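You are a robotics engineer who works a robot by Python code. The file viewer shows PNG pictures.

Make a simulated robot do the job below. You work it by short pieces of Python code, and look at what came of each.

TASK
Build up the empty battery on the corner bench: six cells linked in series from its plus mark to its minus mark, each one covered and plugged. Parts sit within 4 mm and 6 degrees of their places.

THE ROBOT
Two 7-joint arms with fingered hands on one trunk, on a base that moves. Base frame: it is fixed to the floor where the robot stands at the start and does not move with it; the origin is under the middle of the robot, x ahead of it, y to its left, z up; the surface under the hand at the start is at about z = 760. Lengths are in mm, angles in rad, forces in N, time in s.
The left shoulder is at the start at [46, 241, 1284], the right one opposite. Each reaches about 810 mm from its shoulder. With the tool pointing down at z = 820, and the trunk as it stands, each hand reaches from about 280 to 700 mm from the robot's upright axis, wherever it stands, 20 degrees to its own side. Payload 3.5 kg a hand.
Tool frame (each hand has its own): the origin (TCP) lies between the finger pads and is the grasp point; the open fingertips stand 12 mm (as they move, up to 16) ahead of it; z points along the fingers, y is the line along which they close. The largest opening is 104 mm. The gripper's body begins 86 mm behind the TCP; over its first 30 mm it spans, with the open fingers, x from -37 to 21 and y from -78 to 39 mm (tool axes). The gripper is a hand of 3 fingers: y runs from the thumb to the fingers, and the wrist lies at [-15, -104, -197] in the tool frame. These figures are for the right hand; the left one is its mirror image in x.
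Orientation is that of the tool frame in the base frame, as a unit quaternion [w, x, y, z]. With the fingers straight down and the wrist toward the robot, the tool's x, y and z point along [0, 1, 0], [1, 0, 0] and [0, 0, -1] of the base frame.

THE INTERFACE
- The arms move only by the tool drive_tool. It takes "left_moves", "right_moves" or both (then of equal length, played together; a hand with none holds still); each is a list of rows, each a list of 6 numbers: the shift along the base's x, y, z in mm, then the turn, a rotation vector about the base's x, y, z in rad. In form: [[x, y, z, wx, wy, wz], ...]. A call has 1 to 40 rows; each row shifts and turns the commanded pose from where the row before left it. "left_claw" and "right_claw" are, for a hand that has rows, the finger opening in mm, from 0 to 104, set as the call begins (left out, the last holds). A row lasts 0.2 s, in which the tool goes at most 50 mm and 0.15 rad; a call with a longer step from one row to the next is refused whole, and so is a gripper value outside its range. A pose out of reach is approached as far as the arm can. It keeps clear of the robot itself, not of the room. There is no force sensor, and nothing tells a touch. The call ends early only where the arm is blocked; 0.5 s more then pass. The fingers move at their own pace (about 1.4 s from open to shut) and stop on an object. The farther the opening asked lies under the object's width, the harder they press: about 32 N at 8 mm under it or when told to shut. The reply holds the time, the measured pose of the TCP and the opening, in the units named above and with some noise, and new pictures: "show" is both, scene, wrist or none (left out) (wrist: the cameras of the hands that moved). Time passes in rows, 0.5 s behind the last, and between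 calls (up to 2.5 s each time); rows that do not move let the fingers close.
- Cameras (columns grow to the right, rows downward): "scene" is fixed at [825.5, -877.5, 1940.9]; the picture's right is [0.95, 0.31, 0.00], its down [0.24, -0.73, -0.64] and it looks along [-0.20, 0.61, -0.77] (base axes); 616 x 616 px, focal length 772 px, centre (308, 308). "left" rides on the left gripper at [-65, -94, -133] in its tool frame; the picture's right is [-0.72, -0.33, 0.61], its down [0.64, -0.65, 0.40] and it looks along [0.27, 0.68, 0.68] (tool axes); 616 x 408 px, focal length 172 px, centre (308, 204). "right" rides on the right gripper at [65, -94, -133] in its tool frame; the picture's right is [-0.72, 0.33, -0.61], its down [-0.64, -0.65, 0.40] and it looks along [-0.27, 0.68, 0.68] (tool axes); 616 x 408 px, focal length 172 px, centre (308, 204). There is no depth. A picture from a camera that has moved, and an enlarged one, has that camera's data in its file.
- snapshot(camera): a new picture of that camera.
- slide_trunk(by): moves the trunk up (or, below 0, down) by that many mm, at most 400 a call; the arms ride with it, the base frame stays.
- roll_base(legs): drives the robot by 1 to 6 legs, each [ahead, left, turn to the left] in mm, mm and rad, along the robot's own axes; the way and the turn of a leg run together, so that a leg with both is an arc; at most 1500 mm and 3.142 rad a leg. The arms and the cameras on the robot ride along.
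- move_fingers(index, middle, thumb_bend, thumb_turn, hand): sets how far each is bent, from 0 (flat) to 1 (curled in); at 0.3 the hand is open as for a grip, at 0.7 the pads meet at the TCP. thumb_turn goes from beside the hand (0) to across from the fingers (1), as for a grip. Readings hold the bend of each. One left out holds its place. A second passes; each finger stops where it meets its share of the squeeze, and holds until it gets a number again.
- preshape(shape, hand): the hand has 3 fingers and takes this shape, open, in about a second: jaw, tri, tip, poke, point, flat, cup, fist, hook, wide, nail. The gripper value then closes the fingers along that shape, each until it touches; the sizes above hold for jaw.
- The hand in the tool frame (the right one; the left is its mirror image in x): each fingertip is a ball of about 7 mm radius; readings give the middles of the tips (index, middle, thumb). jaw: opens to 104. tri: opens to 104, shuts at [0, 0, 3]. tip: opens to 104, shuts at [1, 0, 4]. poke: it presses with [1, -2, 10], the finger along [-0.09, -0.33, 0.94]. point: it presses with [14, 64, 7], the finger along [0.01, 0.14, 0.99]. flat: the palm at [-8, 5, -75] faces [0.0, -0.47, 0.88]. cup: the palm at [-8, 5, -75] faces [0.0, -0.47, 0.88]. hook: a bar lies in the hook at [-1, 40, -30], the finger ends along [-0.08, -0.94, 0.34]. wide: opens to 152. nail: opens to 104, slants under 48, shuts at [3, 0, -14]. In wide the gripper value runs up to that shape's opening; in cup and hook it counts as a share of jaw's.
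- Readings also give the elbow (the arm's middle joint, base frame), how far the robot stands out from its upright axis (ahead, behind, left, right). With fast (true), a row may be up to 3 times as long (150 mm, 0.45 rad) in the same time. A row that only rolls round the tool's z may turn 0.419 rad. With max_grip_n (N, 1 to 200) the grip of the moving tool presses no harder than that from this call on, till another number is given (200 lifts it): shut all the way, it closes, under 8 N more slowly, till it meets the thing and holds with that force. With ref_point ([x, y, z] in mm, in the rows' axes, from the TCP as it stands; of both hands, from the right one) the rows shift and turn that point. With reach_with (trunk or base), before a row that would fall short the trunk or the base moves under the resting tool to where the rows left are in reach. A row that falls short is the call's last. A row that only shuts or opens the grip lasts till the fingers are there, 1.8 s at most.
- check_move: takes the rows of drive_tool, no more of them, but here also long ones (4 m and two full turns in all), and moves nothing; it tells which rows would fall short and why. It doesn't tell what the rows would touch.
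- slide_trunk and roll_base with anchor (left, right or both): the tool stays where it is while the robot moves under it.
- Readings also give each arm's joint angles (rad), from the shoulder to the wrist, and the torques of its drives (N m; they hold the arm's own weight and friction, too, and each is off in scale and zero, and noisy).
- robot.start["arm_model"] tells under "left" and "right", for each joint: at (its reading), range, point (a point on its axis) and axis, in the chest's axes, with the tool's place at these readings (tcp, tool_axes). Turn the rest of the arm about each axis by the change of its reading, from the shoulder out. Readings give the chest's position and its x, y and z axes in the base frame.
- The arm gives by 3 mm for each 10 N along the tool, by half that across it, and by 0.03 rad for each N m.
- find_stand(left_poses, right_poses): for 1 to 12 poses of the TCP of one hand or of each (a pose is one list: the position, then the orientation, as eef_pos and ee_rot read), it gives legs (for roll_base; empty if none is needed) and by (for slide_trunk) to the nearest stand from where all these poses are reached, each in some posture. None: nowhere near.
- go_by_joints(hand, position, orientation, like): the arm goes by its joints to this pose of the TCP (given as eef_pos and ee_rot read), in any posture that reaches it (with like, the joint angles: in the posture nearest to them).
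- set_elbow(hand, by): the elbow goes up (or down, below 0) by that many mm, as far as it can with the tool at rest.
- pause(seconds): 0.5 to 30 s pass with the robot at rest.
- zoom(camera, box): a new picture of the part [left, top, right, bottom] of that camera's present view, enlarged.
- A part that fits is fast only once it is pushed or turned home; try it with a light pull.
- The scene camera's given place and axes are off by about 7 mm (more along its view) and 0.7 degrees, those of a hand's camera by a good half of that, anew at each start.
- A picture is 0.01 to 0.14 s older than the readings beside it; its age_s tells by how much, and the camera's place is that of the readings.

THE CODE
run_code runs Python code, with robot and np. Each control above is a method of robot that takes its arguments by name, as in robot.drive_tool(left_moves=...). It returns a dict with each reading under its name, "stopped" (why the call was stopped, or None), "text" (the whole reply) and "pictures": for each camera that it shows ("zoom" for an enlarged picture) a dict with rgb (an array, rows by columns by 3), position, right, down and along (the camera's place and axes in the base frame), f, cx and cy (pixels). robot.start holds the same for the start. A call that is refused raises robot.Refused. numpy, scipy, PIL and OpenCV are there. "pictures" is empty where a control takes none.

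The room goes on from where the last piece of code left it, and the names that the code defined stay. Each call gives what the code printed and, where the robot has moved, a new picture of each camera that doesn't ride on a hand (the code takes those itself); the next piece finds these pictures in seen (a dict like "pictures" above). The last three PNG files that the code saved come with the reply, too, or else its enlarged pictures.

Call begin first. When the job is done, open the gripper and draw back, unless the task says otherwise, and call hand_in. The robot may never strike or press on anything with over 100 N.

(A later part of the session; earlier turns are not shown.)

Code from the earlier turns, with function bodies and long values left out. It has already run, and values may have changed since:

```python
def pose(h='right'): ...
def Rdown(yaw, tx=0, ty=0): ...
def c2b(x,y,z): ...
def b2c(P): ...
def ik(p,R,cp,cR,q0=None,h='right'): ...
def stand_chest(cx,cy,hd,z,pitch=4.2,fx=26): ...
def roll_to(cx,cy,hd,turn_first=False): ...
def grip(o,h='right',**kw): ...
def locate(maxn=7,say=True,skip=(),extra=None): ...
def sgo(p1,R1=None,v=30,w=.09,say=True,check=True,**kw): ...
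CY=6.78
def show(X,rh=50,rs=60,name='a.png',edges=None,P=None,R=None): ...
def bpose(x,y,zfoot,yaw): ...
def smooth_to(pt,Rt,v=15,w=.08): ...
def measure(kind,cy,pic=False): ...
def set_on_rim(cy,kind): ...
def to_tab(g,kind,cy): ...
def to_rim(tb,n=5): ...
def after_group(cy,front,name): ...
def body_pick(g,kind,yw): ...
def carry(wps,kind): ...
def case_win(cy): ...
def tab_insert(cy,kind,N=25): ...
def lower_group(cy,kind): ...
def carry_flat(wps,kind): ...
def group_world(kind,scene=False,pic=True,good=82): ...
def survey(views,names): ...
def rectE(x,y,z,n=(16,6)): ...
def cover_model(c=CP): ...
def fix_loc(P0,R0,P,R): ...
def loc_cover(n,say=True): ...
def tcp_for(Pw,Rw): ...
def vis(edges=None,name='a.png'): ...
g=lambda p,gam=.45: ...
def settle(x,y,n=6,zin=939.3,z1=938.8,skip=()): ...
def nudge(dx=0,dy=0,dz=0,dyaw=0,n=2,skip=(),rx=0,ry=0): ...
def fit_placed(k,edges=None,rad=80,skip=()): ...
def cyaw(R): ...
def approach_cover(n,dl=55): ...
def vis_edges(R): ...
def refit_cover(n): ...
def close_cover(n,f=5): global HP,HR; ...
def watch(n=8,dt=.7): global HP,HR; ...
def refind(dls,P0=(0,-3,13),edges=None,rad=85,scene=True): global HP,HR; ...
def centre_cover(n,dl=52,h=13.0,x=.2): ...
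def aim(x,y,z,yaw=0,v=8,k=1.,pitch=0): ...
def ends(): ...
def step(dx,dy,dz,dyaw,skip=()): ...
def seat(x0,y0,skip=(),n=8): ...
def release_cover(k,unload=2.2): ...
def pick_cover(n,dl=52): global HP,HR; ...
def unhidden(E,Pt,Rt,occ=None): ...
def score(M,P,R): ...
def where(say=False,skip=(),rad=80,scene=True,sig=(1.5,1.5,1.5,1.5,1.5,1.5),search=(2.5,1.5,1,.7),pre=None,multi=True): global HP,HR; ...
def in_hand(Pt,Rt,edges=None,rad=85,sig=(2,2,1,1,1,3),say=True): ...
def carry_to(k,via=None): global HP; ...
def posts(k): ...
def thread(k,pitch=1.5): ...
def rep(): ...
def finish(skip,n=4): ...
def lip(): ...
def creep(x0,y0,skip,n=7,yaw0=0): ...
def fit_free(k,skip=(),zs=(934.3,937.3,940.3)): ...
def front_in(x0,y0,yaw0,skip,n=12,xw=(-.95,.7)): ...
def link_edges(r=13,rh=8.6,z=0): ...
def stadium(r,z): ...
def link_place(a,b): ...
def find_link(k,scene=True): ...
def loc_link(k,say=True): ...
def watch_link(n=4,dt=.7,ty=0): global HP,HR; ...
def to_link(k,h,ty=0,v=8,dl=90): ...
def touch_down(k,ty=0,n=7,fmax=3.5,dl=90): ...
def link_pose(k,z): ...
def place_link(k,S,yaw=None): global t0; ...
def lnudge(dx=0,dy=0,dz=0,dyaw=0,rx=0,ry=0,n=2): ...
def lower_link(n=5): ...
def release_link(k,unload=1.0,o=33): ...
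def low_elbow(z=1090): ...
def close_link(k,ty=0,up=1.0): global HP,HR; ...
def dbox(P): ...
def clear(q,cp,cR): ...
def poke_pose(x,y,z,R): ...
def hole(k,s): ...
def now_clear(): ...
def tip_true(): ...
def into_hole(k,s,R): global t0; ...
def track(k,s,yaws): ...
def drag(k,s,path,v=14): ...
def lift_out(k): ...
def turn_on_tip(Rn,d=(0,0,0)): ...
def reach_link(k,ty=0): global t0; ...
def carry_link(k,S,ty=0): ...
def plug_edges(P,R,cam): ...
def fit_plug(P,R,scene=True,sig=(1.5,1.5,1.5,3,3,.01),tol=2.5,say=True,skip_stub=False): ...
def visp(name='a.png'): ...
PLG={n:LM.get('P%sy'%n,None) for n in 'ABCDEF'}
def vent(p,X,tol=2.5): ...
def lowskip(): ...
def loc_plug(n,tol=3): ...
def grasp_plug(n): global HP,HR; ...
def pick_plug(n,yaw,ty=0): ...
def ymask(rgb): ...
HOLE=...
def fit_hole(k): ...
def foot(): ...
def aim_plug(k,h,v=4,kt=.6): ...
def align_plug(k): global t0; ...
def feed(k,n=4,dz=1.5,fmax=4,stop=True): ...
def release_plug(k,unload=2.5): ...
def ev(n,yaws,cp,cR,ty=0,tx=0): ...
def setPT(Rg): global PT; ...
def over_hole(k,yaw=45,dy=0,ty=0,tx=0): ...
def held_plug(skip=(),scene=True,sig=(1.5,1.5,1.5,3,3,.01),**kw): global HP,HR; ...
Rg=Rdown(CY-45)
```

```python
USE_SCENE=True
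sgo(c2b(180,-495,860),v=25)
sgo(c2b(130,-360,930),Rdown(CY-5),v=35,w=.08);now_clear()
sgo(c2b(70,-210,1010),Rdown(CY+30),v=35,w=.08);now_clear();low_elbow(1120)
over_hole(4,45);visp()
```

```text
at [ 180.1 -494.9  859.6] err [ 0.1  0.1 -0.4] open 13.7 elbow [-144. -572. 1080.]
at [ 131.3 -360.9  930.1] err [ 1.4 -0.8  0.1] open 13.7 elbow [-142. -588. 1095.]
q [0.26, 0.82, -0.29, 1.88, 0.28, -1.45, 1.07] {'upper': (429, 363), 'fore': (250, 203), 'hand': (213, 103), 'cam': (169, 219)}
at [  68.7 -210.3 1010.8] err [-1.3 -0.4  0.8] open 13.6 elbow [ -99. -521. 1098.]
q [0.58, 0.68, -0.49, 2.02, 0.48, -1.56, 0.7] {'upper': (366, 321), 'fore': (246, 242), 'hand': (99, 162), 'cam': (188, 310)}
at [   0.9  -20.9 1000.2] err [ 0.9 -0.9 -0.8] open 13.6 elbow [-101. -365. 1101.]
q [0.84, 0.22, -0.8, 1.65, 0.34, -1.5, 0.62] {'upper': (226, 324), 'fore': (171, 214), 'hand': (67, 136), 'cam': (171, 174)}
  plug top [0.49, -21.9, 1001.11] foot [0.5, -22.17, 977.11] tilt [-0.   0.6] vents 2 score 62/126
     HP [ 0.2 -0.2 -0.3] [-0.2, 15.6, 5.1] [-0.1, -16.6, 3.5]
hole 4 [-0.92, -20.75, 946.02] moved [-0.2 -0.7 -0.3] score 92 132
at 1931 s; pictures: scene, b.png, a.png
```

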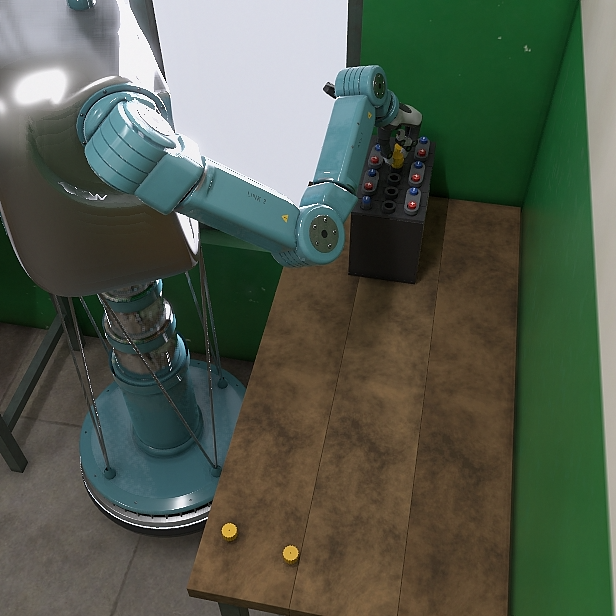

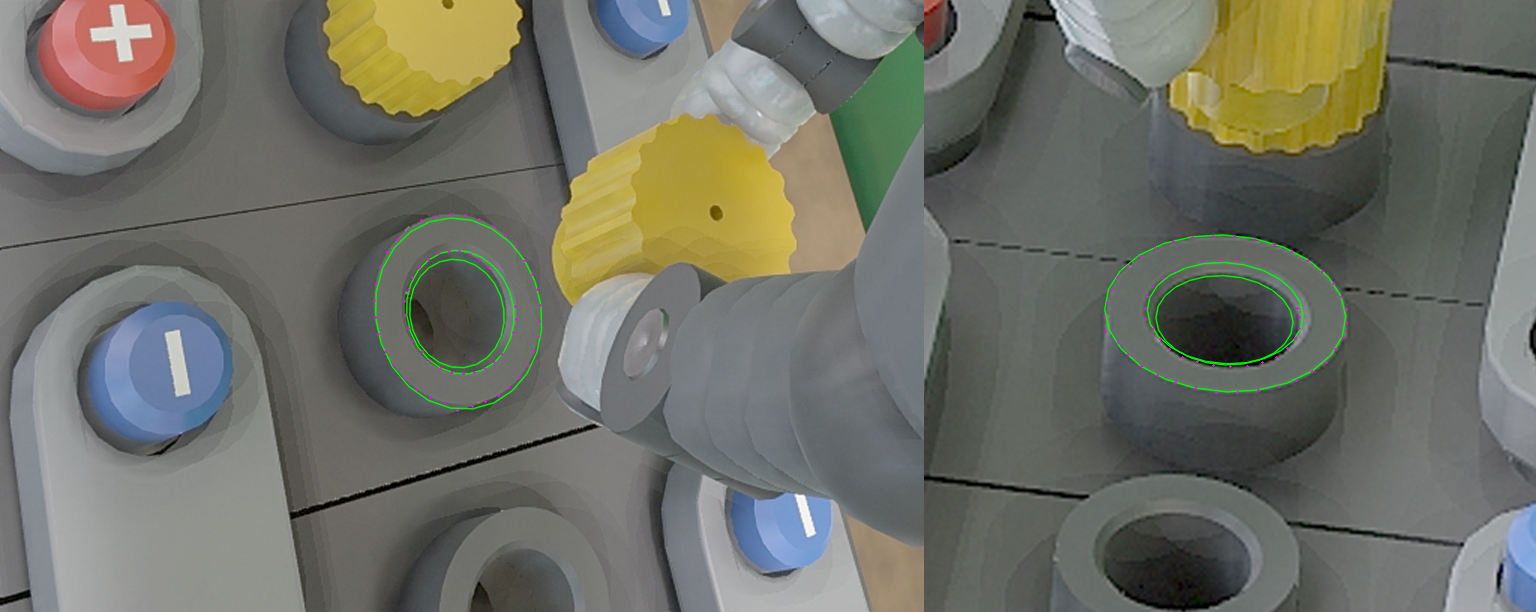

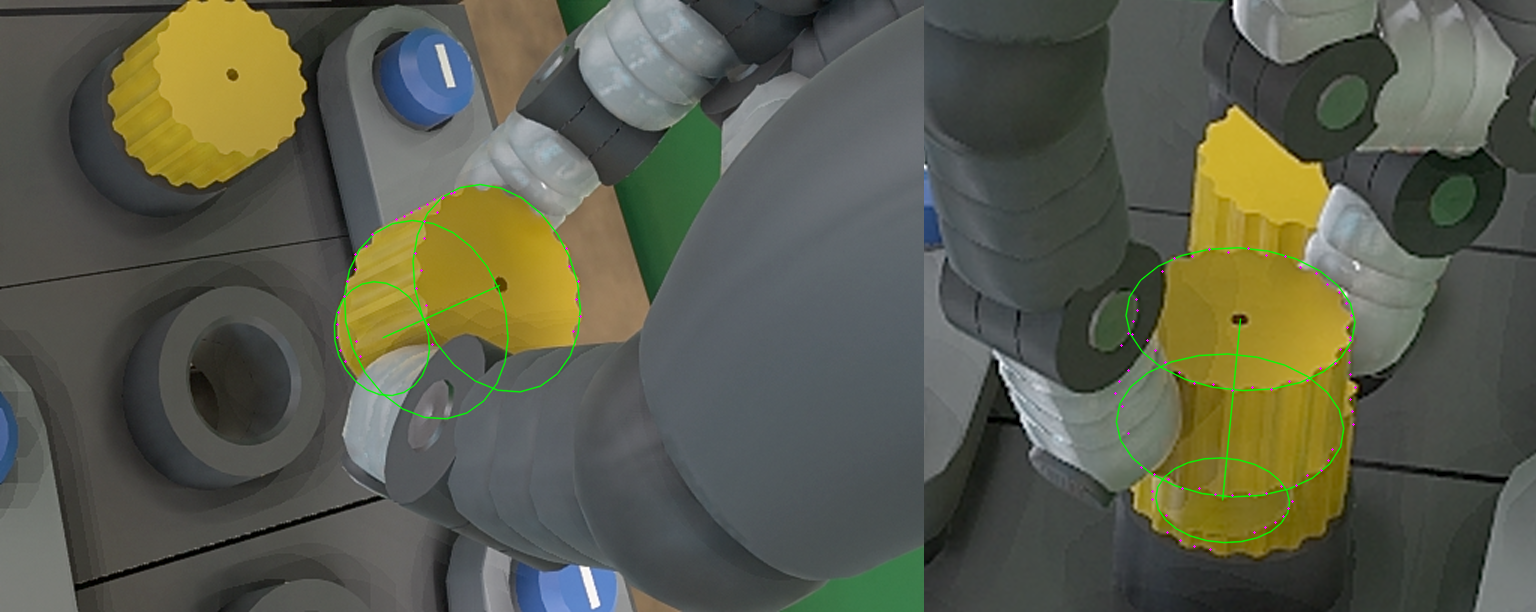

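```python
align_plug(4);feed(4,14,dz=1.5,fmax=5.2)
```

```text
plug top [-1.57, -20.71, 979.1] foot [-1.68, -20.4, 955.11] tilt [ 0.3 -0.7] vents 2 score 75/126
     HP [ 0.2 -0.3 -0.5] [-0.2, 15.6, 5.1] [-0.1, -16.6, 3.5]
     foot-hole [-0.8  0.4  9.1]
  plug top [-0.79, -20.48, 972.85] foot [-1.13, -19.72, 948.86] tilt [ 0.8 -1.8] vents 2 score 74/127
     HP [ 0.1 -0.3 -0.5] [-0.2, 15.6, 5.1] [-0.1, -16.6, 3.5]
     foot-hole [-0.2  1.   2.8]
  plug top [-0.7, -21.08, 973.09] foot [-0.87, -20.5, 949.09] tilt [ 0.4 -1.4] vents 2 score 71/127
     HP [ 0.2 -0.3 -0.5] [-0.2, 15.6, 5.1] [-0.1, -16.6, 3.5]
     foot-hole [0.1 0.2 3.1]
  plug top [-0.53, -20.71, 972.03] foot [-1.06, -20.57, 948.03] tilt [ 1.3 -0.3] vents 2 score 79/127
     HP [ 0.4  0.1 -0.4] [0.2, 16.3, 5.2] [1.0, -16.2, 3.3]
     foot-hole [-0.1  0.2  2. ] F [ 0.2  0.2 -0.1]
  plug top [-0.21, -22.14, 970.76] foot [-0.31, -21.83, 946.76] tilt [ 0.2 -0.7] vents 2 score 65/126
     HP [-0.1 -0.2 -0.8] [0.4, 15.3, 4.4] [0.0, -17.0, 2.6]
     foot-hole [ 0.6 -1.1  0.7] F [-0.   0.2  0.1]
  plug top [-1.2, -21.46, 968.64] foot [-1.87, -21.74, 944.66] tilt [1.6 0.7] vents 2 score 67/105
     HP [-0.1 -0.  -0.6] [0.4, 15.3, 4.4] [0.0, -17.0, 2.6]
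     foot-hole [-0.9 -1.  -1.4] F [-0.2  0.1  0.6]
  plug top [-1.01, -21.48, 967.98] foot [-1.49, -21.55, 943.98] tilt [1.1 0.2] vents 2 score 60/105
     HP [-0.1 -0.1 -0.7] [0.6, 16.2, 3.8] [0.0, -17.0, 2.6]
     foot-hole [-0.6 -0.8 -2. ] F [0.2 0.1 0.6]
  plug top [-0.96, -20.87, 967.43] foot [-1.31, -21.16, 943.44] tilt [0.8 0.7] vents 2 score 68/105
     HP [ 0. -0. -1.] [0.6, 16.2, 3.8] [0.0, -17.0, 2.6]
     foot-hole [-0.4 -0.4 -2.6] F [0.  0.3 3.4]
  plug top [-0.93, -20.87, 963.95] foot [-1.51, -20.82, 939.96] tilt [ 1.4 -0.1] vents 2 score 68/105
     HP [-0.2 -0.1 -0.6] [0.6, 16.2, 3.8] [0.0, -17.0, 2.6]
     foot-hole [-0.6 -0.1 -6.1] F [-0.   0.1  0.4]
  plug top [-0.78, -20.82, 962.7] foot [-1.43, -20.81, 938.7] tilt [ 1.6 -0. ] vents 2 score 66/105
     HP [-0.1 -0.1 -0.7] [0.6, 16.2, 3.8] [0.0, -17.0, 2.6]
     foot-hole [-0.5 -0.1 -7.3] F [0.1 0.1 0.3]
  plug top [-0.79, -20.77, 961.3] foot [-1.29, -20.93, 937.31] tilt [1.2 0.4] vents 2 score 68/105
     HP [-0.1 -0.1 -0.7] [0.6, 16.2, 3.8] [0.0, -17.0, 2.6]
     foot-hole [-0.4 -0.2 -8.7] F [-0.1 -0.2  0.3]
  plug top [-0.77, -20.75, 959.36] foot [-1.32, -20.92, 935.37] tilt [1.3 0.4] vents 2 score 73/105
     HP [-0.1 -0.1 -0.8] [0.6, 16.2, 3.8] [0.0, -17.0, 2.6]
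     foot-hole [ -0.4  -0.2 -10.7] F [0.1 0.1 1.1]
  plug top [-0.77, -20.4, 959.47] foot [-1.23, -20.43, 935.47] tilt [1.1 0.1] vents 2 score 70/105
     HP [-0.1 -0.1 -1.3] [-0.1, 15.0, 2.8] [0.0, -17.0, 2.6]
     foot-hole [ -0.3   0.3 -10.6] F [-0.1  1.4  3.7]
  plug top [-0.77, -20.2, 959.56] foot [-1.19, -20.22, 935.56] tilt [1. 0.] vents 2 score 68/104
     HP [-0.1 -0.3 -1.6] [-0.6, 14.4, 4.0] [0.0, -17.0, 2.6]
     foot-hole [ -0.3   0.5 -10.5] F [-0.6  0.2  6.1]
at 1948 s; pictures: scene, a.png
```

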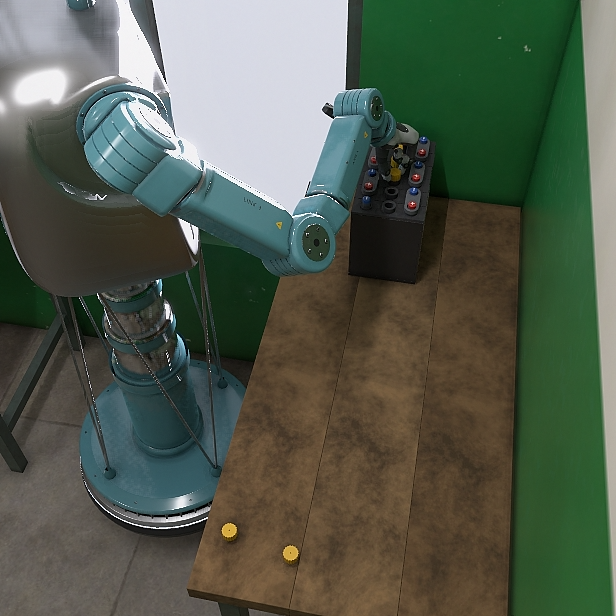

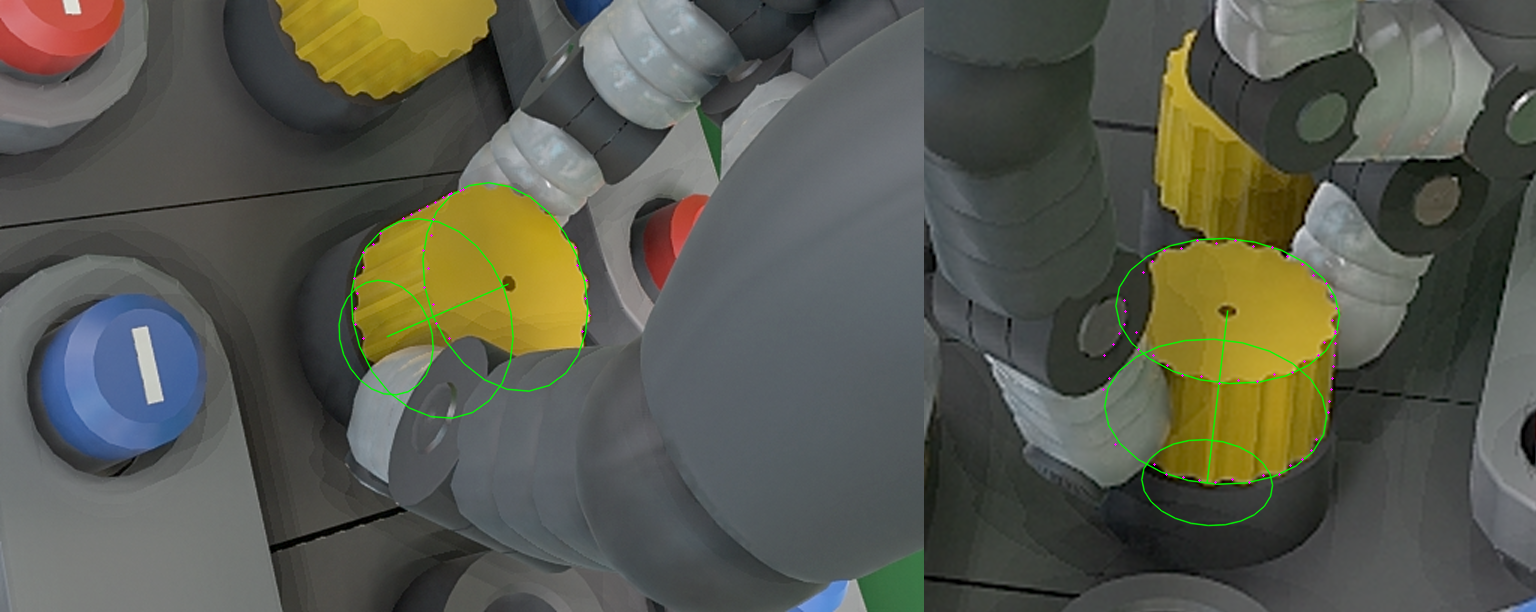

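```python
release_plug(4,3)
for st in [(-482,-266,33,1298),(-482,-266,10,1298),(-482,-330,10,1298),(-500,-330,0,1298)]:
    print(st);cp,cR=stand_chest(*st)
    ev('E',(-70,-50),cp,cR);ev('F',(-60,-40),cp,cR)
    for k in (5,6):
        Rg=Rdown(CY+42);q,e,el=ik(HOLE[k]+[0,0,15],Rg,cp,cR);print('  hole',k,round(e,1),q.round(2).tolist(),b2c(el).round(),clear(q,cp,cR))
```

```text
open 25.0 [[-0.1, 19.5, 4.3], [-8.6, -4.3, -48.5], [1.1, -21.0, 3.7]] [0.59, 0.94, 0.61, 1.0]
open 29.0 [[0.6, 21.4, 4.3], [-9.8, -3.6, -48.1], [0.4, -24.1, 3.6]] [0.58, 0.93, 0.59, 1.0]
at [  -0.2  -44.8 1002.8] err [-0.7 -0.7  0.3] open 29.3 elbow [ -98. -386. 1094.]
  plug top [-0.69, -20.34, 959.34] foot [-1.12, -20.53, 935.34] tilt [1.  0.5] vents 2 score 102/140
fit x [-0.17, -0.69, 0.49, -0.34, 0.22, -0.4] inliers 163/328 med 0.21
4 at [-0.79, -20.44, 934.44] rpy [-0.07, 0.01, -0.37]
(-482, -266, 33, 1298)
E -70 ok [-0.7, -0.01, 0.77, 1.93, -0.12, -1.08, 1.28] [-467. -564. 1066.] {'upper': (472, 533), 'fore': (471, 435), 'hand': (471, 401), 'cam': (445, 374)}
E -50 ok [-0.76, -0.05, 0.83, 1.9, 0.07, -0.81, 0.87] [-485. -563. 1078.] {'upper': (472, 533), 'fore': (501, 464), 'hand': (501, 394), 'cam': (449, 419)}
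F -60 ok [-0.51, 0.21, 0.8, 1.71, -0.02, -1.06, 1.07] [-387. -590. 1042.] {'upper': (467, 533), 'fore': (479, 349), 'hand': (482, 295), 'cam': (455, 294)}
F -40 ok [-0.55, 0.18, 0.88, 1.69, 0.23, -0.84, 0.6] [-403. -591. 1048.] {'upper': (470, 533), 'fore': (504, 373), 'hand': (512, 289), 'cam': (459, 339)}
  hole 5 0.0 [0.7, 0.32, -0.78, 1.77, 0.28, -1.47, 0.67] [-114. -403. 1071.] {'upper': (251, 335), 'fore': (150, 249), 'hand': (27, 176), 'cam': (135, 206)}
  hole 6 0.0 [0.63, 0.43, -0.74, 1.9, 0.32, -1.48, 0.67] [-113. -442. 1068.] {'upper': (287, 334), 'fore': (162, 290), 'hand': (27, 217), 'cam': (135, 247)}
(-482, -266, 10, 1298)
E -70 ok [-0.42, 0.38, 0.24, 1.88, -0.2, -1.31, 1.42] [-481. -630. 1039.] {'upper': (545, 596), 'fore': (471, 435), 'hand': (471, 401), 'cam': (445, 374)}
E -50 ok [-0.53, 0.39, 0.3, 1.9, -0.08, -1.04, 1.12] [-506. -640. 1055.] {'upper': (545, 596), 'fore': (501, 464), 'hand': (501, 394), 'cam': (449, 419)}
F -60 ok [-0.15, 0.61, 0.05, 1.59, -0.02, -1.21, 1.37] [-391. -671. 1050.] {'upper': (542, 596), 'fore': (482, 349), 'hand': (482, 295), 'cam': (455, 294)}
F -40 ok [-0.26, 0.67, 0.1, 1.62, 0.11, -0.95, 1.07] [-411. -690. 1065.] {'upper': (545, 596), 'fore': (512, 373), 'hand': (512, 289), 'cam': (459, 339)}
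  hole 5 0.0 [0.95, -0.1, -1.07, 1.27, 0.4, -1.23, 0.55] [-170. -398. 1118.] {'upper': (280, 391), 'fore': (154, 249), 'hand': (27, 176), 'cam': (135, 206)}
  hole 6 0.0 [0.88, 0.01, -1.01, 1.44, 0.39, -1.29, 0.51] [-173. -434. 1099.] {'upper': (303, 394), 'fore': (162, 290), 'hand': (27, 217), 'cam': (135, 247)}
(-482, -330, 10, 1298)
E -70 ok [-0.39, 0.34, 0.07, 1.95, -0.31, -1.44, 1.53] [-477. -677. 1030.] {'upper': (586, 616), 'fore': (471, 435), 'hand': (471, 401), 'cam': (445, 374)}
E -50 ok [-0.52, 0.48, 0.05, 1.99, -0.22, -1.19, 1.39] [-494. -718. 1059.] {'upper': (587, 616), 'fore': (501, 464), 'hand': (501, 394), 'cam': (449, 419)}
F -60 ok [-0.11, 0.53, -0.05, 1.69, -0.14, -1.34, 1.44] [-388. -710. 1034.] {'upper': (582, 609), 'fore': (482, 349), 'hand': (482, 295), 'cam': (455, 294)}
F -40 ok [-0.22, 0.65, -0.06, 1.73, -0.01, -1.08, 1.23] [-405. -745. 1057.] {'upper': (587, 616), 'fore': (512, 373), 'hand': (512, 289), 'cam': (459, 339)}
  hole 5 0.0 [1.09, -0.32, -1.16, 0.89, 0.45, -1.08, 0.58] [-178. -399. 1159.] {'upper': (304, 399), 'fore': (154, 249), 'hand': (27, 176), 'cam': (135, 206)}
  hole 6 0.0 [1.0, -0.17, -1.1, 1.15, 0.41, -1.19, 0.57] [-170. -440. 1132.] {'upper': (322, 391), 'fore': (162, 290), 'hand': (27, 217), 'cam': (135, 247)}
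(-500, -330, 0, 1298)
E -70 ok [-0.12, 0.36, -0.15, 1.8, -0.32, -1.48, 1.48] [-480. -674. 1013.] {'upper': (614, 672), 'fore': (471, 435), 'hand': (471, 401), 'cam': (445, 374)}
E -50 ok [-0.2, 0.57, -0.23, 1.87, -0.18, -1.26, 1.37] [-496. -727. 1040.] {'upper': (627, 672), 'fore': (501, 464), 'hand': (501, 394), 'cam': (449, 419)}
F -60 ok [0.2, 0.44, -0.27, 1.48, -0.17, -1.32, 1.36] [-393. -693. 1026.] {'upper': (597, 614), 'fore': (482, 349), 'hand': (482, 295), 'cam': (455, 294)}
F -40 ok [0.13, 0.57, -0.31, 1.55, -0.01, -1.1, 1.12] [-413. -727. 1040.] {'upper': (619, 634), 'fore': (512, 373), 'hand': (512, 289), 'cam': (459, 339)}
  hole 5 236.9 [1.22, -0.4, -1.29, 0.36, 0.72, -0.82, 0.37] [-207. -427. 1195.] {'upper': (356, 428), 'fore': (166, 224), 'hand': (67, 142), 'cam': (98, 290)}
  hole 6 42.6 [1.15, -0.4, -1.23, 0.7, 0.62, -0.95, 0.42] [-214. -428. 1178.] {'upper': (350, 435), 'fore': (161, 281), 'hand': (17, 213), 'cam': (121, 265)}
at 1954 s; pictures: scene, b.png, a.png
```

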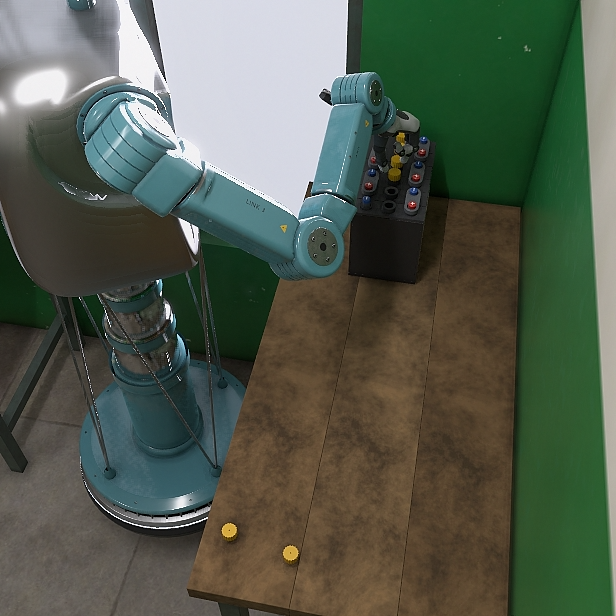

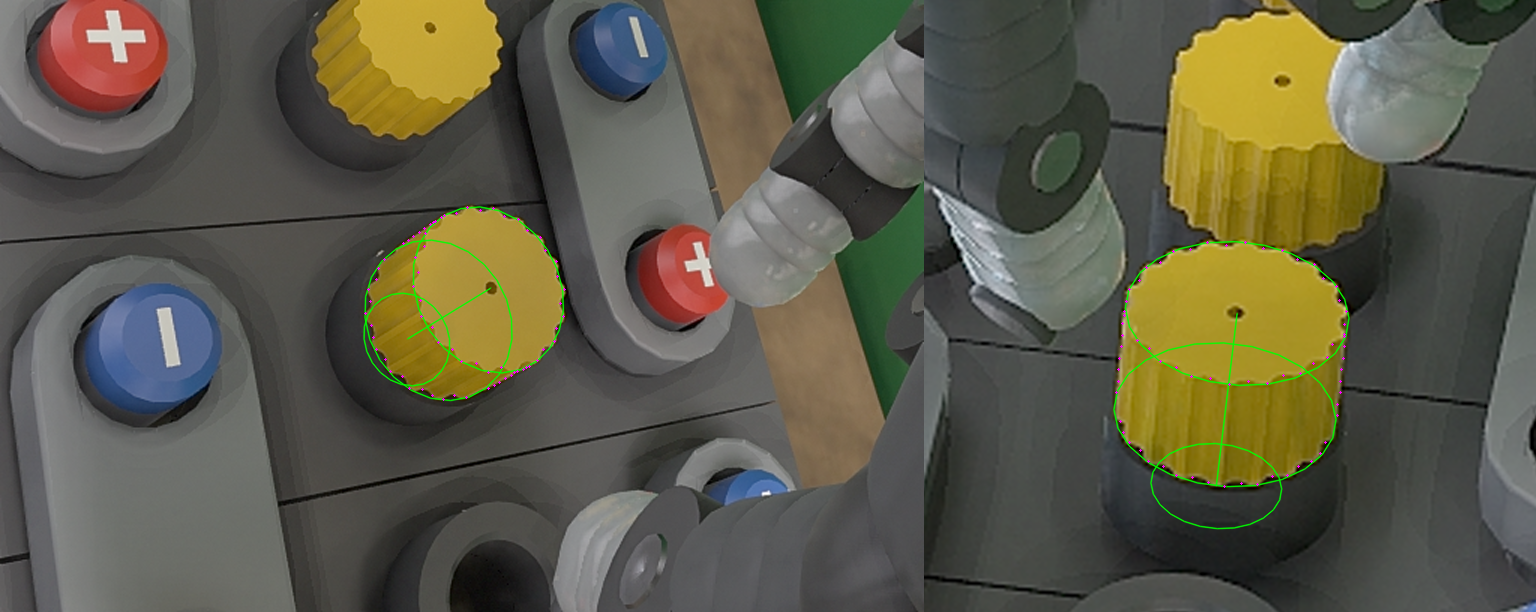

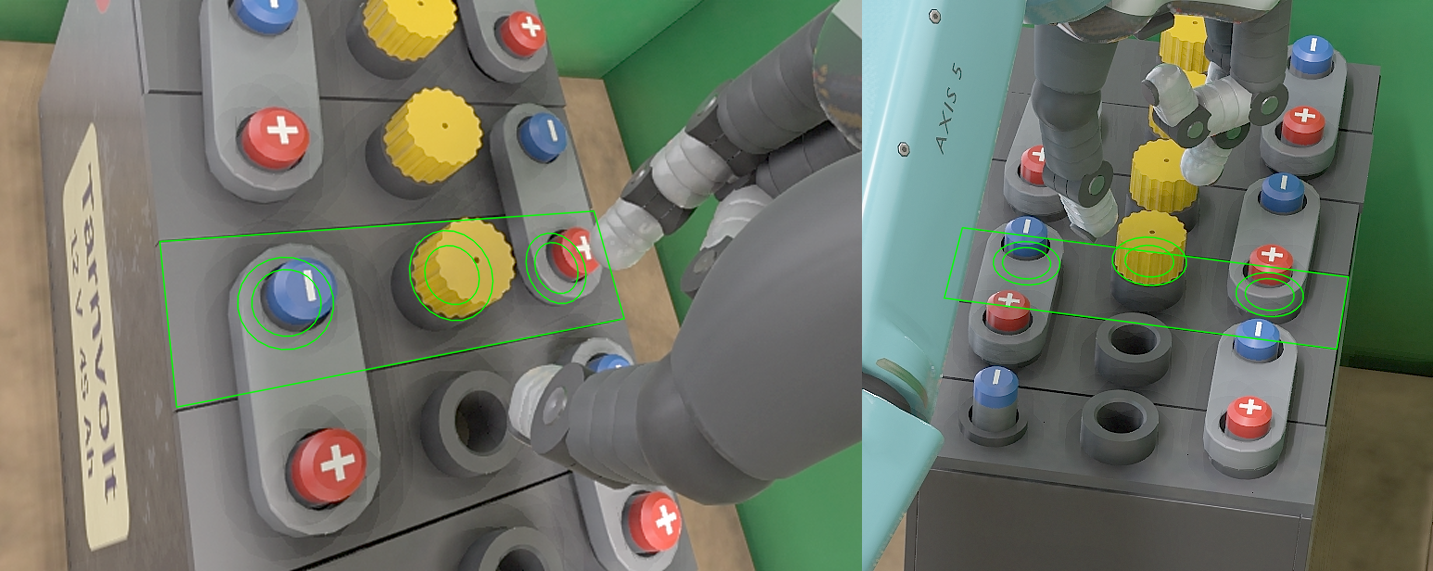

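```python
sgo(pose()[0]+[0,0,28],v=25)
roll_to(-482,-266,13);now_clear()
grip(36,max_grip_n=7)
Rg=Rdown(CY-50);setPT(Rg)
sgo(c2b(60,-420,920),Rdown(CY-5),v=40);now_clear();low_elbow(1090)
sgo(c2b(10,-620,880),Rdown(CY-35),v=40);now_clear();low_elbow(1080)
sgo(c2b(-57,-722,860),Rg,v=30);now_clear()
locate();show(PLG['F'],90,200)
```

```text
at [  -1.1  -44.6 1032.8] err [-0.9  0.1  2. ] open 29.3 elbow [ -93. -377. 1103.]
base [-478.4 -266.2] hd 13.3 R [  45.5 -220.3 1031.6] L [-508.4   61.8  510. ]
q [0.85, 0.28, -0.76, 1.78, 0.39, -1.6, 0.62] {'upper': (362, 374), 'fore': (265, 270), 'hand': (121, 184), 'cam': (207, 330)}
open 34.3 [[0.3, 24.9, 4.7], [-8.4, -3.5, -46.8], [0.2, -25.7, 2.5]] [0.56, 0.93, 0.57, 1.0]
at [  62.5 -420.4  918.2] err [ 2.5 -0.1 -1.8] open 34.5 elbow [-237. -627. 1067.]
q [0.44, 0.62, -0.55, 1.87, 0.22, -1.42, 0.93] {'upper': (484, 457), 'fore': (297, 272), 'hand': (268, 171), 'cam': (216, 287)}
at [   8.9 -620.   881. ] err [-1.1 -0.1  1. ] open 34.5 elbow [-322. -716. 1102.]
q [-0.04, 0.89, -0.18, 1.93, 0.22, -1.35, 1.3] {'upper': (538, 546), 'fore': (420, 313), 'hand': (420, 224), 'cam': (358, 286)}
at [ -57.2 -719.8  858.7] err [-0.4  2.2 -1.3] open 34.5 elbow [-400. -725. 1104.]
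q [-0.42, 0.82, 0.2, 1.92, 0.18, -1.29, 1.35] {'upper': (538, 594), 'fore': (494, 364), 'hand': (494, 293), 'cam': (447, 318)}
loc [ -58.3 -721.   860.7] vs reading [-1.  -1.3  2. ] marks PFy:0.0 PEy:0.1
at 1964 s; pictures: scene, a.png
```

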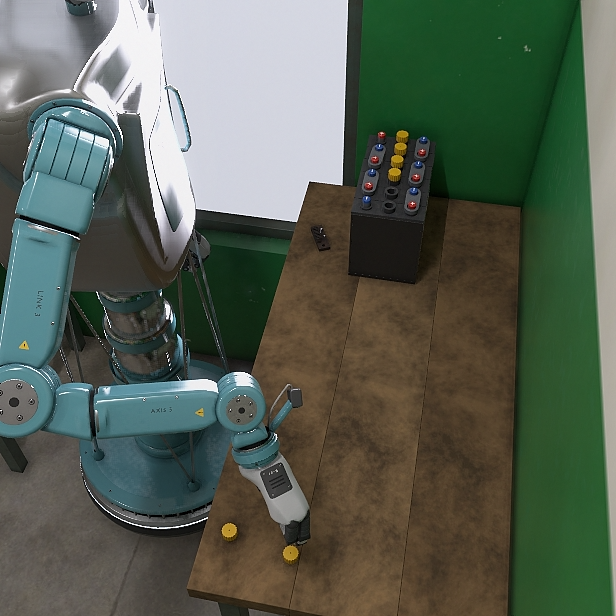

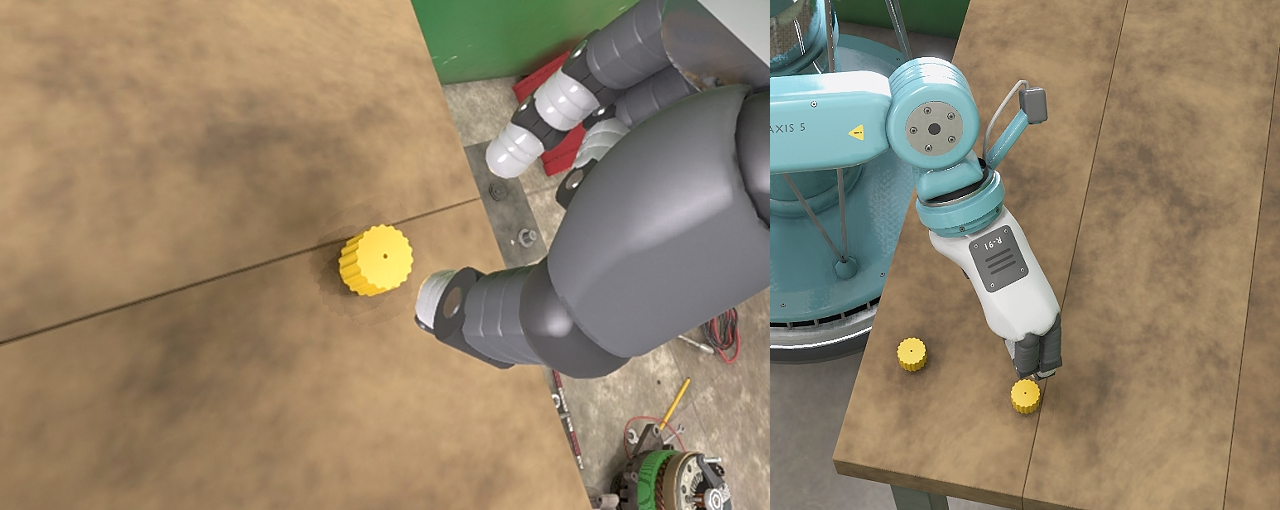

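```python
USE_SCENE=False
pick_plug('F',-50)
```

```text
at [ -63.7 -730.5  827. ] err [ 0.1 -0.1  2.5] open 34.5 elbow [-405. -717. 1095.]
q [-0.41, 0.78, 0.17, 1.82, 0.14, -1.18, 1.35] {'upper': (538, 594), 'fore': (500, 370), 'hand': (500, 301), 'cam': (455, 325)}
plug in tool [ 7.4  5.7 42.1] shift [-0.2  0.2  0. ] n 1
plug in tool [ 0.8 -1.3 14. ] shift [ 0.5 -0.1  0. ] n 1
q [-0.3, 0.71, 0.07, 1.64, 0.06, -1.08, 1.35] {'upper': (538, 594), 'fore': (493, 361), 'hand': (493, 291), 'cam': (453, 316)}
plug in tool [-0.3  0.6 -1.8] shift [0.3 0.2 0. ] n 1
plug in tool [ 0.2 -0.2 -2. ] shift [ 0.3 -0.1  0. ] n 1
open 30.2 [[0.0, 21.0, 3.3], [-8.3, -3.7, -47.5], [-0.1, -20.4, 3.1]] [0.59, 0.93, 0.59, 1.0]
open 24.7 [[1.3, 18.5, 3.1], [-8.7, -4.3, -48.5], [0.3, -17.9, 3.5]] [0.61, 0.94, 0.61, 1.0]
open 21.3 [[0.6, 19.9, 4.9], [-6.8, -4.2, -46.7], [0.3, -17.9, 3.5]] [0.6, 0.93, 0.61, 1.0]
open 21.1 [[0.7, 15.8, 4.6], [-8.2, -3.9, -52.8], [-0.5, -16.6, 2.9]] [0.63, 0.96, 0.62, 1.0]
  plug top [-55.39, -730.75, 784.41] foot [-54.98, -731.65, 760.43] tilt [-1.   2.1] vents 1 score 19/38
     HP [ 0.6 -0.3 -1.8] [0.7, 15.8, 4.6] [-0.5, -16.6, 2.9]
  plug top [-55.11, -731.67, 799.58] foot [-54.79, -732.59, 775.6] tilt [-0.7  2.2] vents 1 score 18/37
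     HP [ 0.6 -0.2 -1.7] [0.7, 15.8, 4.6] [-0.5, -16.6, 2.9]
  plug top [-55.05, -731.57, 799.14] foot [-54.87, -732.41, 775.15] tilt [-0.4  2. ] vents 1 score 17/37
     HP [ 0.6 -0.2 -1.6] [0.7, 15.8, 4.6] [-0.5, -16.6, 2.9]
at 1974 s; pictures: scene, a.png
```

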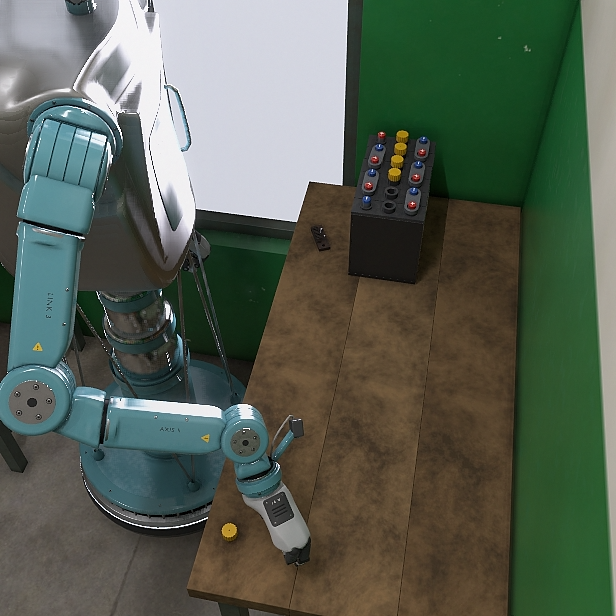

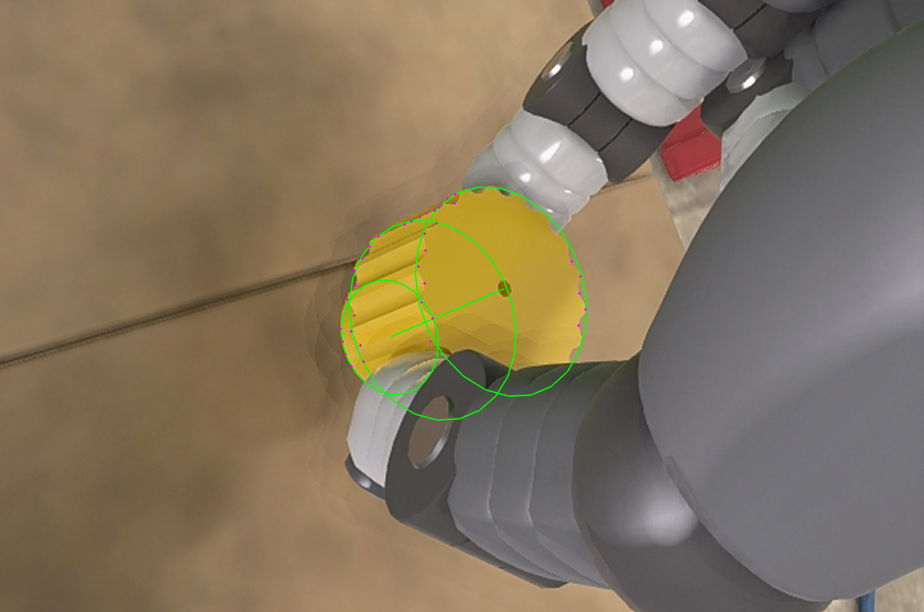

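```python
USE_SCENE=True
sgo(c2b(-30,-690,845),v=25)
sgo(c2b(60,-500,890),Rdown(CY-15),v=35,w=.08);now_clear();low_elbow(1090)
sgo(c2b(75,-330,940),Rdown(CY+15),v=35,w=.08);now_clear()
sgo(c2b(60,-210,1005),Rdown(CY+32),v=35,w=.08);now_clear();low_elbow(1120)
over_hole(5,42);visp()
```

```text
at [ -31.  -690.2  845.5] err [-1.  -0.3  0.5] open 20.5 elbow [-372. -702. 1078.]
at [  60.3 -499.7  889.8] err [ 0.3  0.3 -0.2] open 20.5 elbow [-274. -648. 1060.]
q [0.26, 0.66, -0.36, 1.83, 0.17, -1.35, 0.95] {'upper': (507, 494), 'fore': (340, 272), 'hand': (335, 171), 'cam': (264, 272)}
at [  75.8 -329.1  938.7] err [ 0.7  0.9 -1.3] open 19.6 elbow [-204. -571. 1066.]
q [0.58, 0.46, -0.61, 1.76, 0.31, -1.38, 0.61] {'upper': (427, 425), 'fore': (258, 250), 'hand': (181, 156), 'cam': (181, 296)}
at [  60.  -211.  1006.2] err [ 0.1 -1.   1.2] open 20.1 elbow [-162. -498. 1095.]
q [0.81, 0.24, -0.71, 1.67, 0.42, -1.47, 0.44] {'upper': (353, 381), 'fore': (244, 247), 'hand': (94, 169), 'cam': (185, 318)}
at [  -2.1  -58.8 1002.3] err [-2.   1.1  1.6] open 20.1 elbow [-152. -397. 1124.]
q [0.98, -0.05, -1.02, 1.39, 0.4, -1.37, 0.58] {'upper': (277, 373), 'fore': (188, 248), 'hand': (65, 176), 'cam': (171, 205)}
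  plug top [-1.66, -59.85, 1002.6] foot [-2.4, -59.81, 978.61] tilt [ 1.8 -0.1] vents 2 score 66/126
     HP [ 0.6  0.9 -1.4] [-0.5, 16.7, 4.1] [-0.2, -16.0, 1.3]
hole 5 [-0.97, -60.64, 946.04] moved [-0.3 -0.8 -0.3] score 85 129
at 1986 s; pictures: scene, b.png, a.png
```

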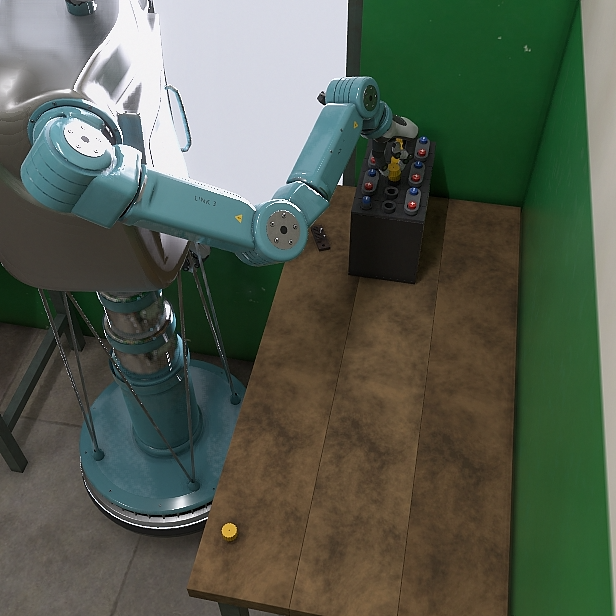

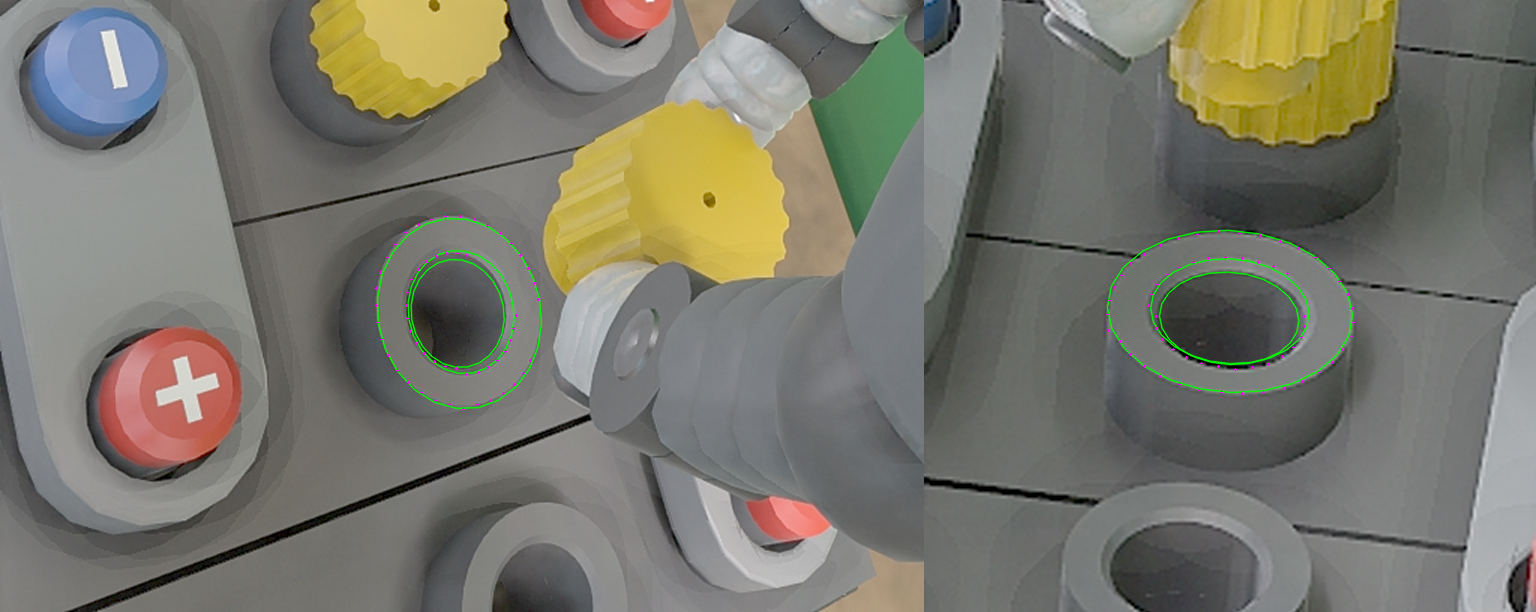

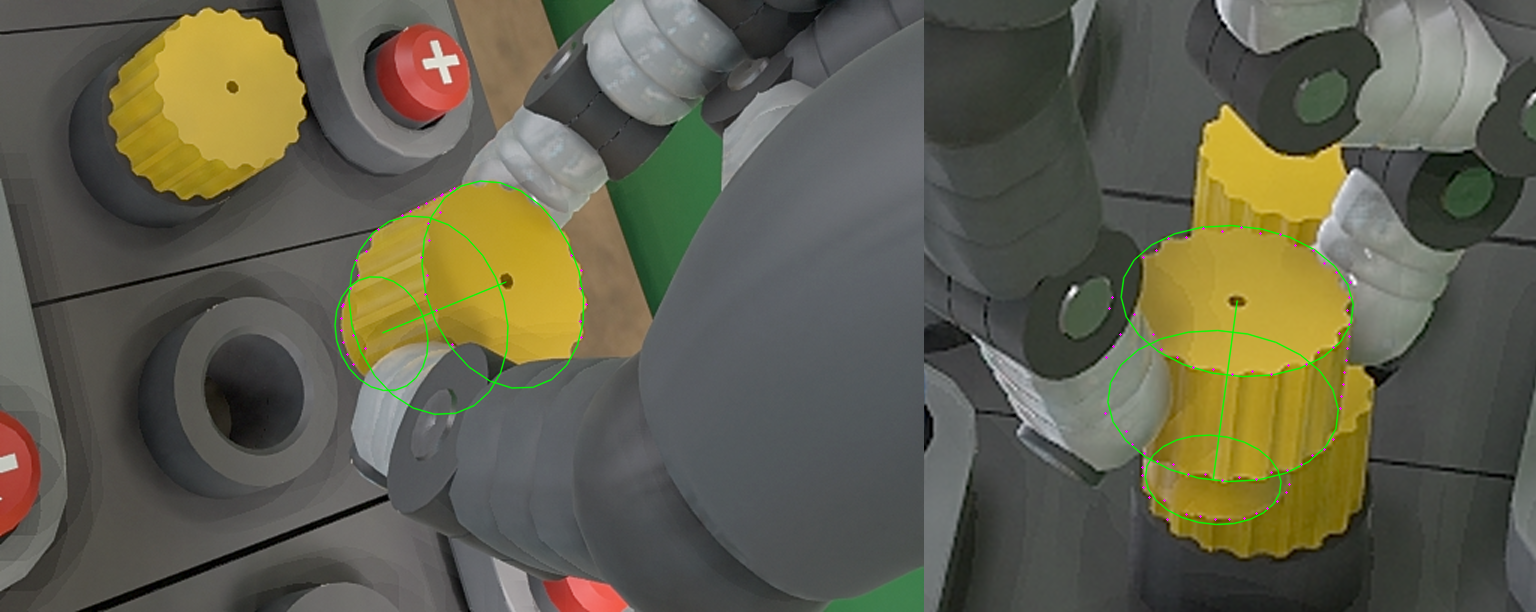

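```python
align_plug(5);feed(5,14,dz=1.5,fmax=5.2)
```

```text
plug top [-0.51, -61.03, 979.03] foot [-0.36, -60.48, 955.03] tilt [-0.3 -1.3] vents 2 score 79/126
     HP [ 0.6  0.8 -1.5] [-0.5, 16.7, 4.1] [-0.2, -16.0, 1.3]
     foot-hole [0.6 0.2 9. ]
  plug top [-0.21, -60.56, 973.37] foot [-0.17, -60.19, 949.38] tilt [-0.1 -0.9] vents 2 score 77/126
     HP [ 0.6  0.9 -1.6] [-0.5, 16.7, 4.1] [-0.2, -16.0, 1.3]
     foot-hole [0.8 0.5 3.3]
  plug top [-1.27, -60.49, 973.31] foot [-1.2, -60.15, 949.32] tilt [-0.2 -0.8] vents 2 score 73/126
     HP [ 0.6  0.9 -1.5] [-0.5, 16.7, 4.1] [-0.2, -16.0, 1.3]
     foot-hole [-0.2  0.5  3.3]
  plug top [-1.18, -61.54, 973.3] foot [-0.91, -61.25, 949.3] tilt [-0.6 -0.7] vents 2 score 73/126
     HP [ 0.6  0.9 -1.5] [-0.5, 16.7, 4.1] [-0.2, -16.0, 1.3]
     foot-hole [ 0.1 -0.6  3.3]
  plug top [-1.24, -61.56, 973.28] foot [-0.92, -61.31, 949.28] tilt [-0.8 -0.6] vents 2 score 72/126
     HP [ 0.6  0.8 -1.6] [-0.5, 16.7, 4.1] [-0.2, -16.0, 1.3]
     foot-hole [ 0.1 -0.7  3.2]
  plug top [-1.27, -60.73, 972.98] foot [-1.32, -60.47, 948.98] tilt [ 0.1 -0.6] vents 2 score 71/126
     HP [ 0.6  0.9 -1.5] [-0.5, 16.7, 4.1] [-0.2, -16.0, 1.3]
     foot-hole [-0.3  0.2  3. ]
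  plug top [-1.24, -60.83, 971.86] foot [-1.11, -60.55, 947.86] tilt [-0.3 -0.7] vents 2 score 77/126
     HP [ 0.5  0.7 -1.4] [-0.5, 16.7, 4.1] [-0.2, -16.0, 1.3]
     foot-hole [-0.1  0.1  1.8] F [ 0.   0.3 -0.5]
  plug top [-1.37, -60.72, 969.65] foot [-1.56, -60.77, 945.65] tilt [0.5 0.1] vents 2 score 66/104
     HP [ 0.5  0.7 -1.4] [-0.5, 16.7, 4.1] [-0.2, -16.0, 1.3]
     foot-hole [-0.6 -0.1 -0.4] F [ 0.4  0.7 -1.1]
  plug top [-1.29, -60.77, 968.4] foot [-0.95, -60.75, 944.4] tilt [-0.8 -0.1] vents 2 score 67/104
     HP [ 0.6  0.6 -1.6] [-0.5, 16.7, 4.1] [-0.2, -16.0, 1.3]
     foot-hole [ 0.  -0.1 -1.6] F [ 0.1  0.2 -0.3]
  plug top [-1.14, -60.28, 966.78] foot [-1.1, -60.23, 942.78] tilt [-0.1 -0.1] vents 2 score 68/104
     HP [ 0.9  0.6 -1.5] [-0.5, 16.7, 4.1] [1.5, -16.4, 2.0]
     foot-hole [-0.1  0.4 -3.2] F [ 0.1  0.4 -0. ]
  plug top [-0.93, -60.63, 964.49] foot [-1.02, -60.62, 940.49] tilt [ 0.2 -0. ] vents 2 score 69/104
     HP [ 0.8  0.7 -1.4] [-0.5, 16.7, 4.1] [1.5, -16.4, 2.0]
     foot-hole [-0.1  0.  -5.5] F [ 0.   0.5 -0.4]
  plug top [-0.77, -60.72, 963.17] foot [-0.6, -60.69, 939.17] tilt [-0.4 -0.1] vents 2 score 70/104
     HP [ 0.8  0.6 -1.5] [-0.5, 16.7, 4.1] [1.5, -16.4, 2.0]
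     foot-hole [ 0.4 -0.1 -6.9] F [ 0.1  0.2 -0.1]
  plug top [-0.36, -60.96, 962.08] foot [-0.58, -60.65, 938.08] tilt [ 0.5 -0.7] vents 2 score 69/104
     HP [ 0.1  0.7 -1.4] [-0.5, 16.7, 4.1] [0.7, -16.5, 2.6]
     foot-hole [ 0.4 -0.  -8. ] F [ 0.3  0.4 -0.2]
  plug top [-0.65, -60.58, 960.54] foot [-0.93, -60.49, 936.54] tilt [ 0.7 -0.2] vents 2 score 71/104
     HP [ 0.7  0.7 -1.4] [-0.5, 16.7, 4.1] [1.7, -15.6, 1.8]
     foot-hole [ 0.   0.1 -9.5] F [ 0.2  0.2 -0.4]
  plug top [-0.52, -60.64, 959.42] foot [-0.85, -60.29, 935.42] tilt [ 0.8 -0.8] vents 2 score 66/104
     HP [ 0.6  0.7 -1.6] [-0.5, 16.7, 4.1] [1.7, -15.6, 1.8]
     foot-hole [  0.1   0.4 -10.6] F [0.6 0.1 1.3]
  plug top [-0.76, -60.39, 959.57] foot [-1.09, -59.92, 935.58] tilt [ 0.8 -1.1] vents 2 score 64/103
     HP [ 0.5  0.4 -2.3] [-0.1, 16.0, 2.8] [0.7, -17.1, 1.6]
     foot-hole [ -0.1   0.7 -10.5] F [0.6 0.9 2.9]
  plug top [-0.81, -60.3, 959.58] foot [-1.24, -60.01, 935.59] tilt [ 1.  -0.7] vents 2 score 63/102
     HP [ 0.3  0.3 -2.7] [-0.1, 16.0, 2.8] [-0.4, -17.3, 2.4]
     foot-hole [ -0.3   0.6 -10.4] F [ 0.1 -0.2  5.1]
  plug top [-0.88, -60.33, 959.6] foot [-1.07, -59.94, 935.6] tilt [ 0.4 -0.9] vents 2 score 63/102
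     HP [ 0.3  0.6 -3.3] [-0.1, 16.0, 2.8] [0.4, -16.0, 1.8]
     foot-hole [ -0.1   0.7 -10.4] F [1.2 0.8 6.5]
at 2004 s; pictures: scene, a.png
```

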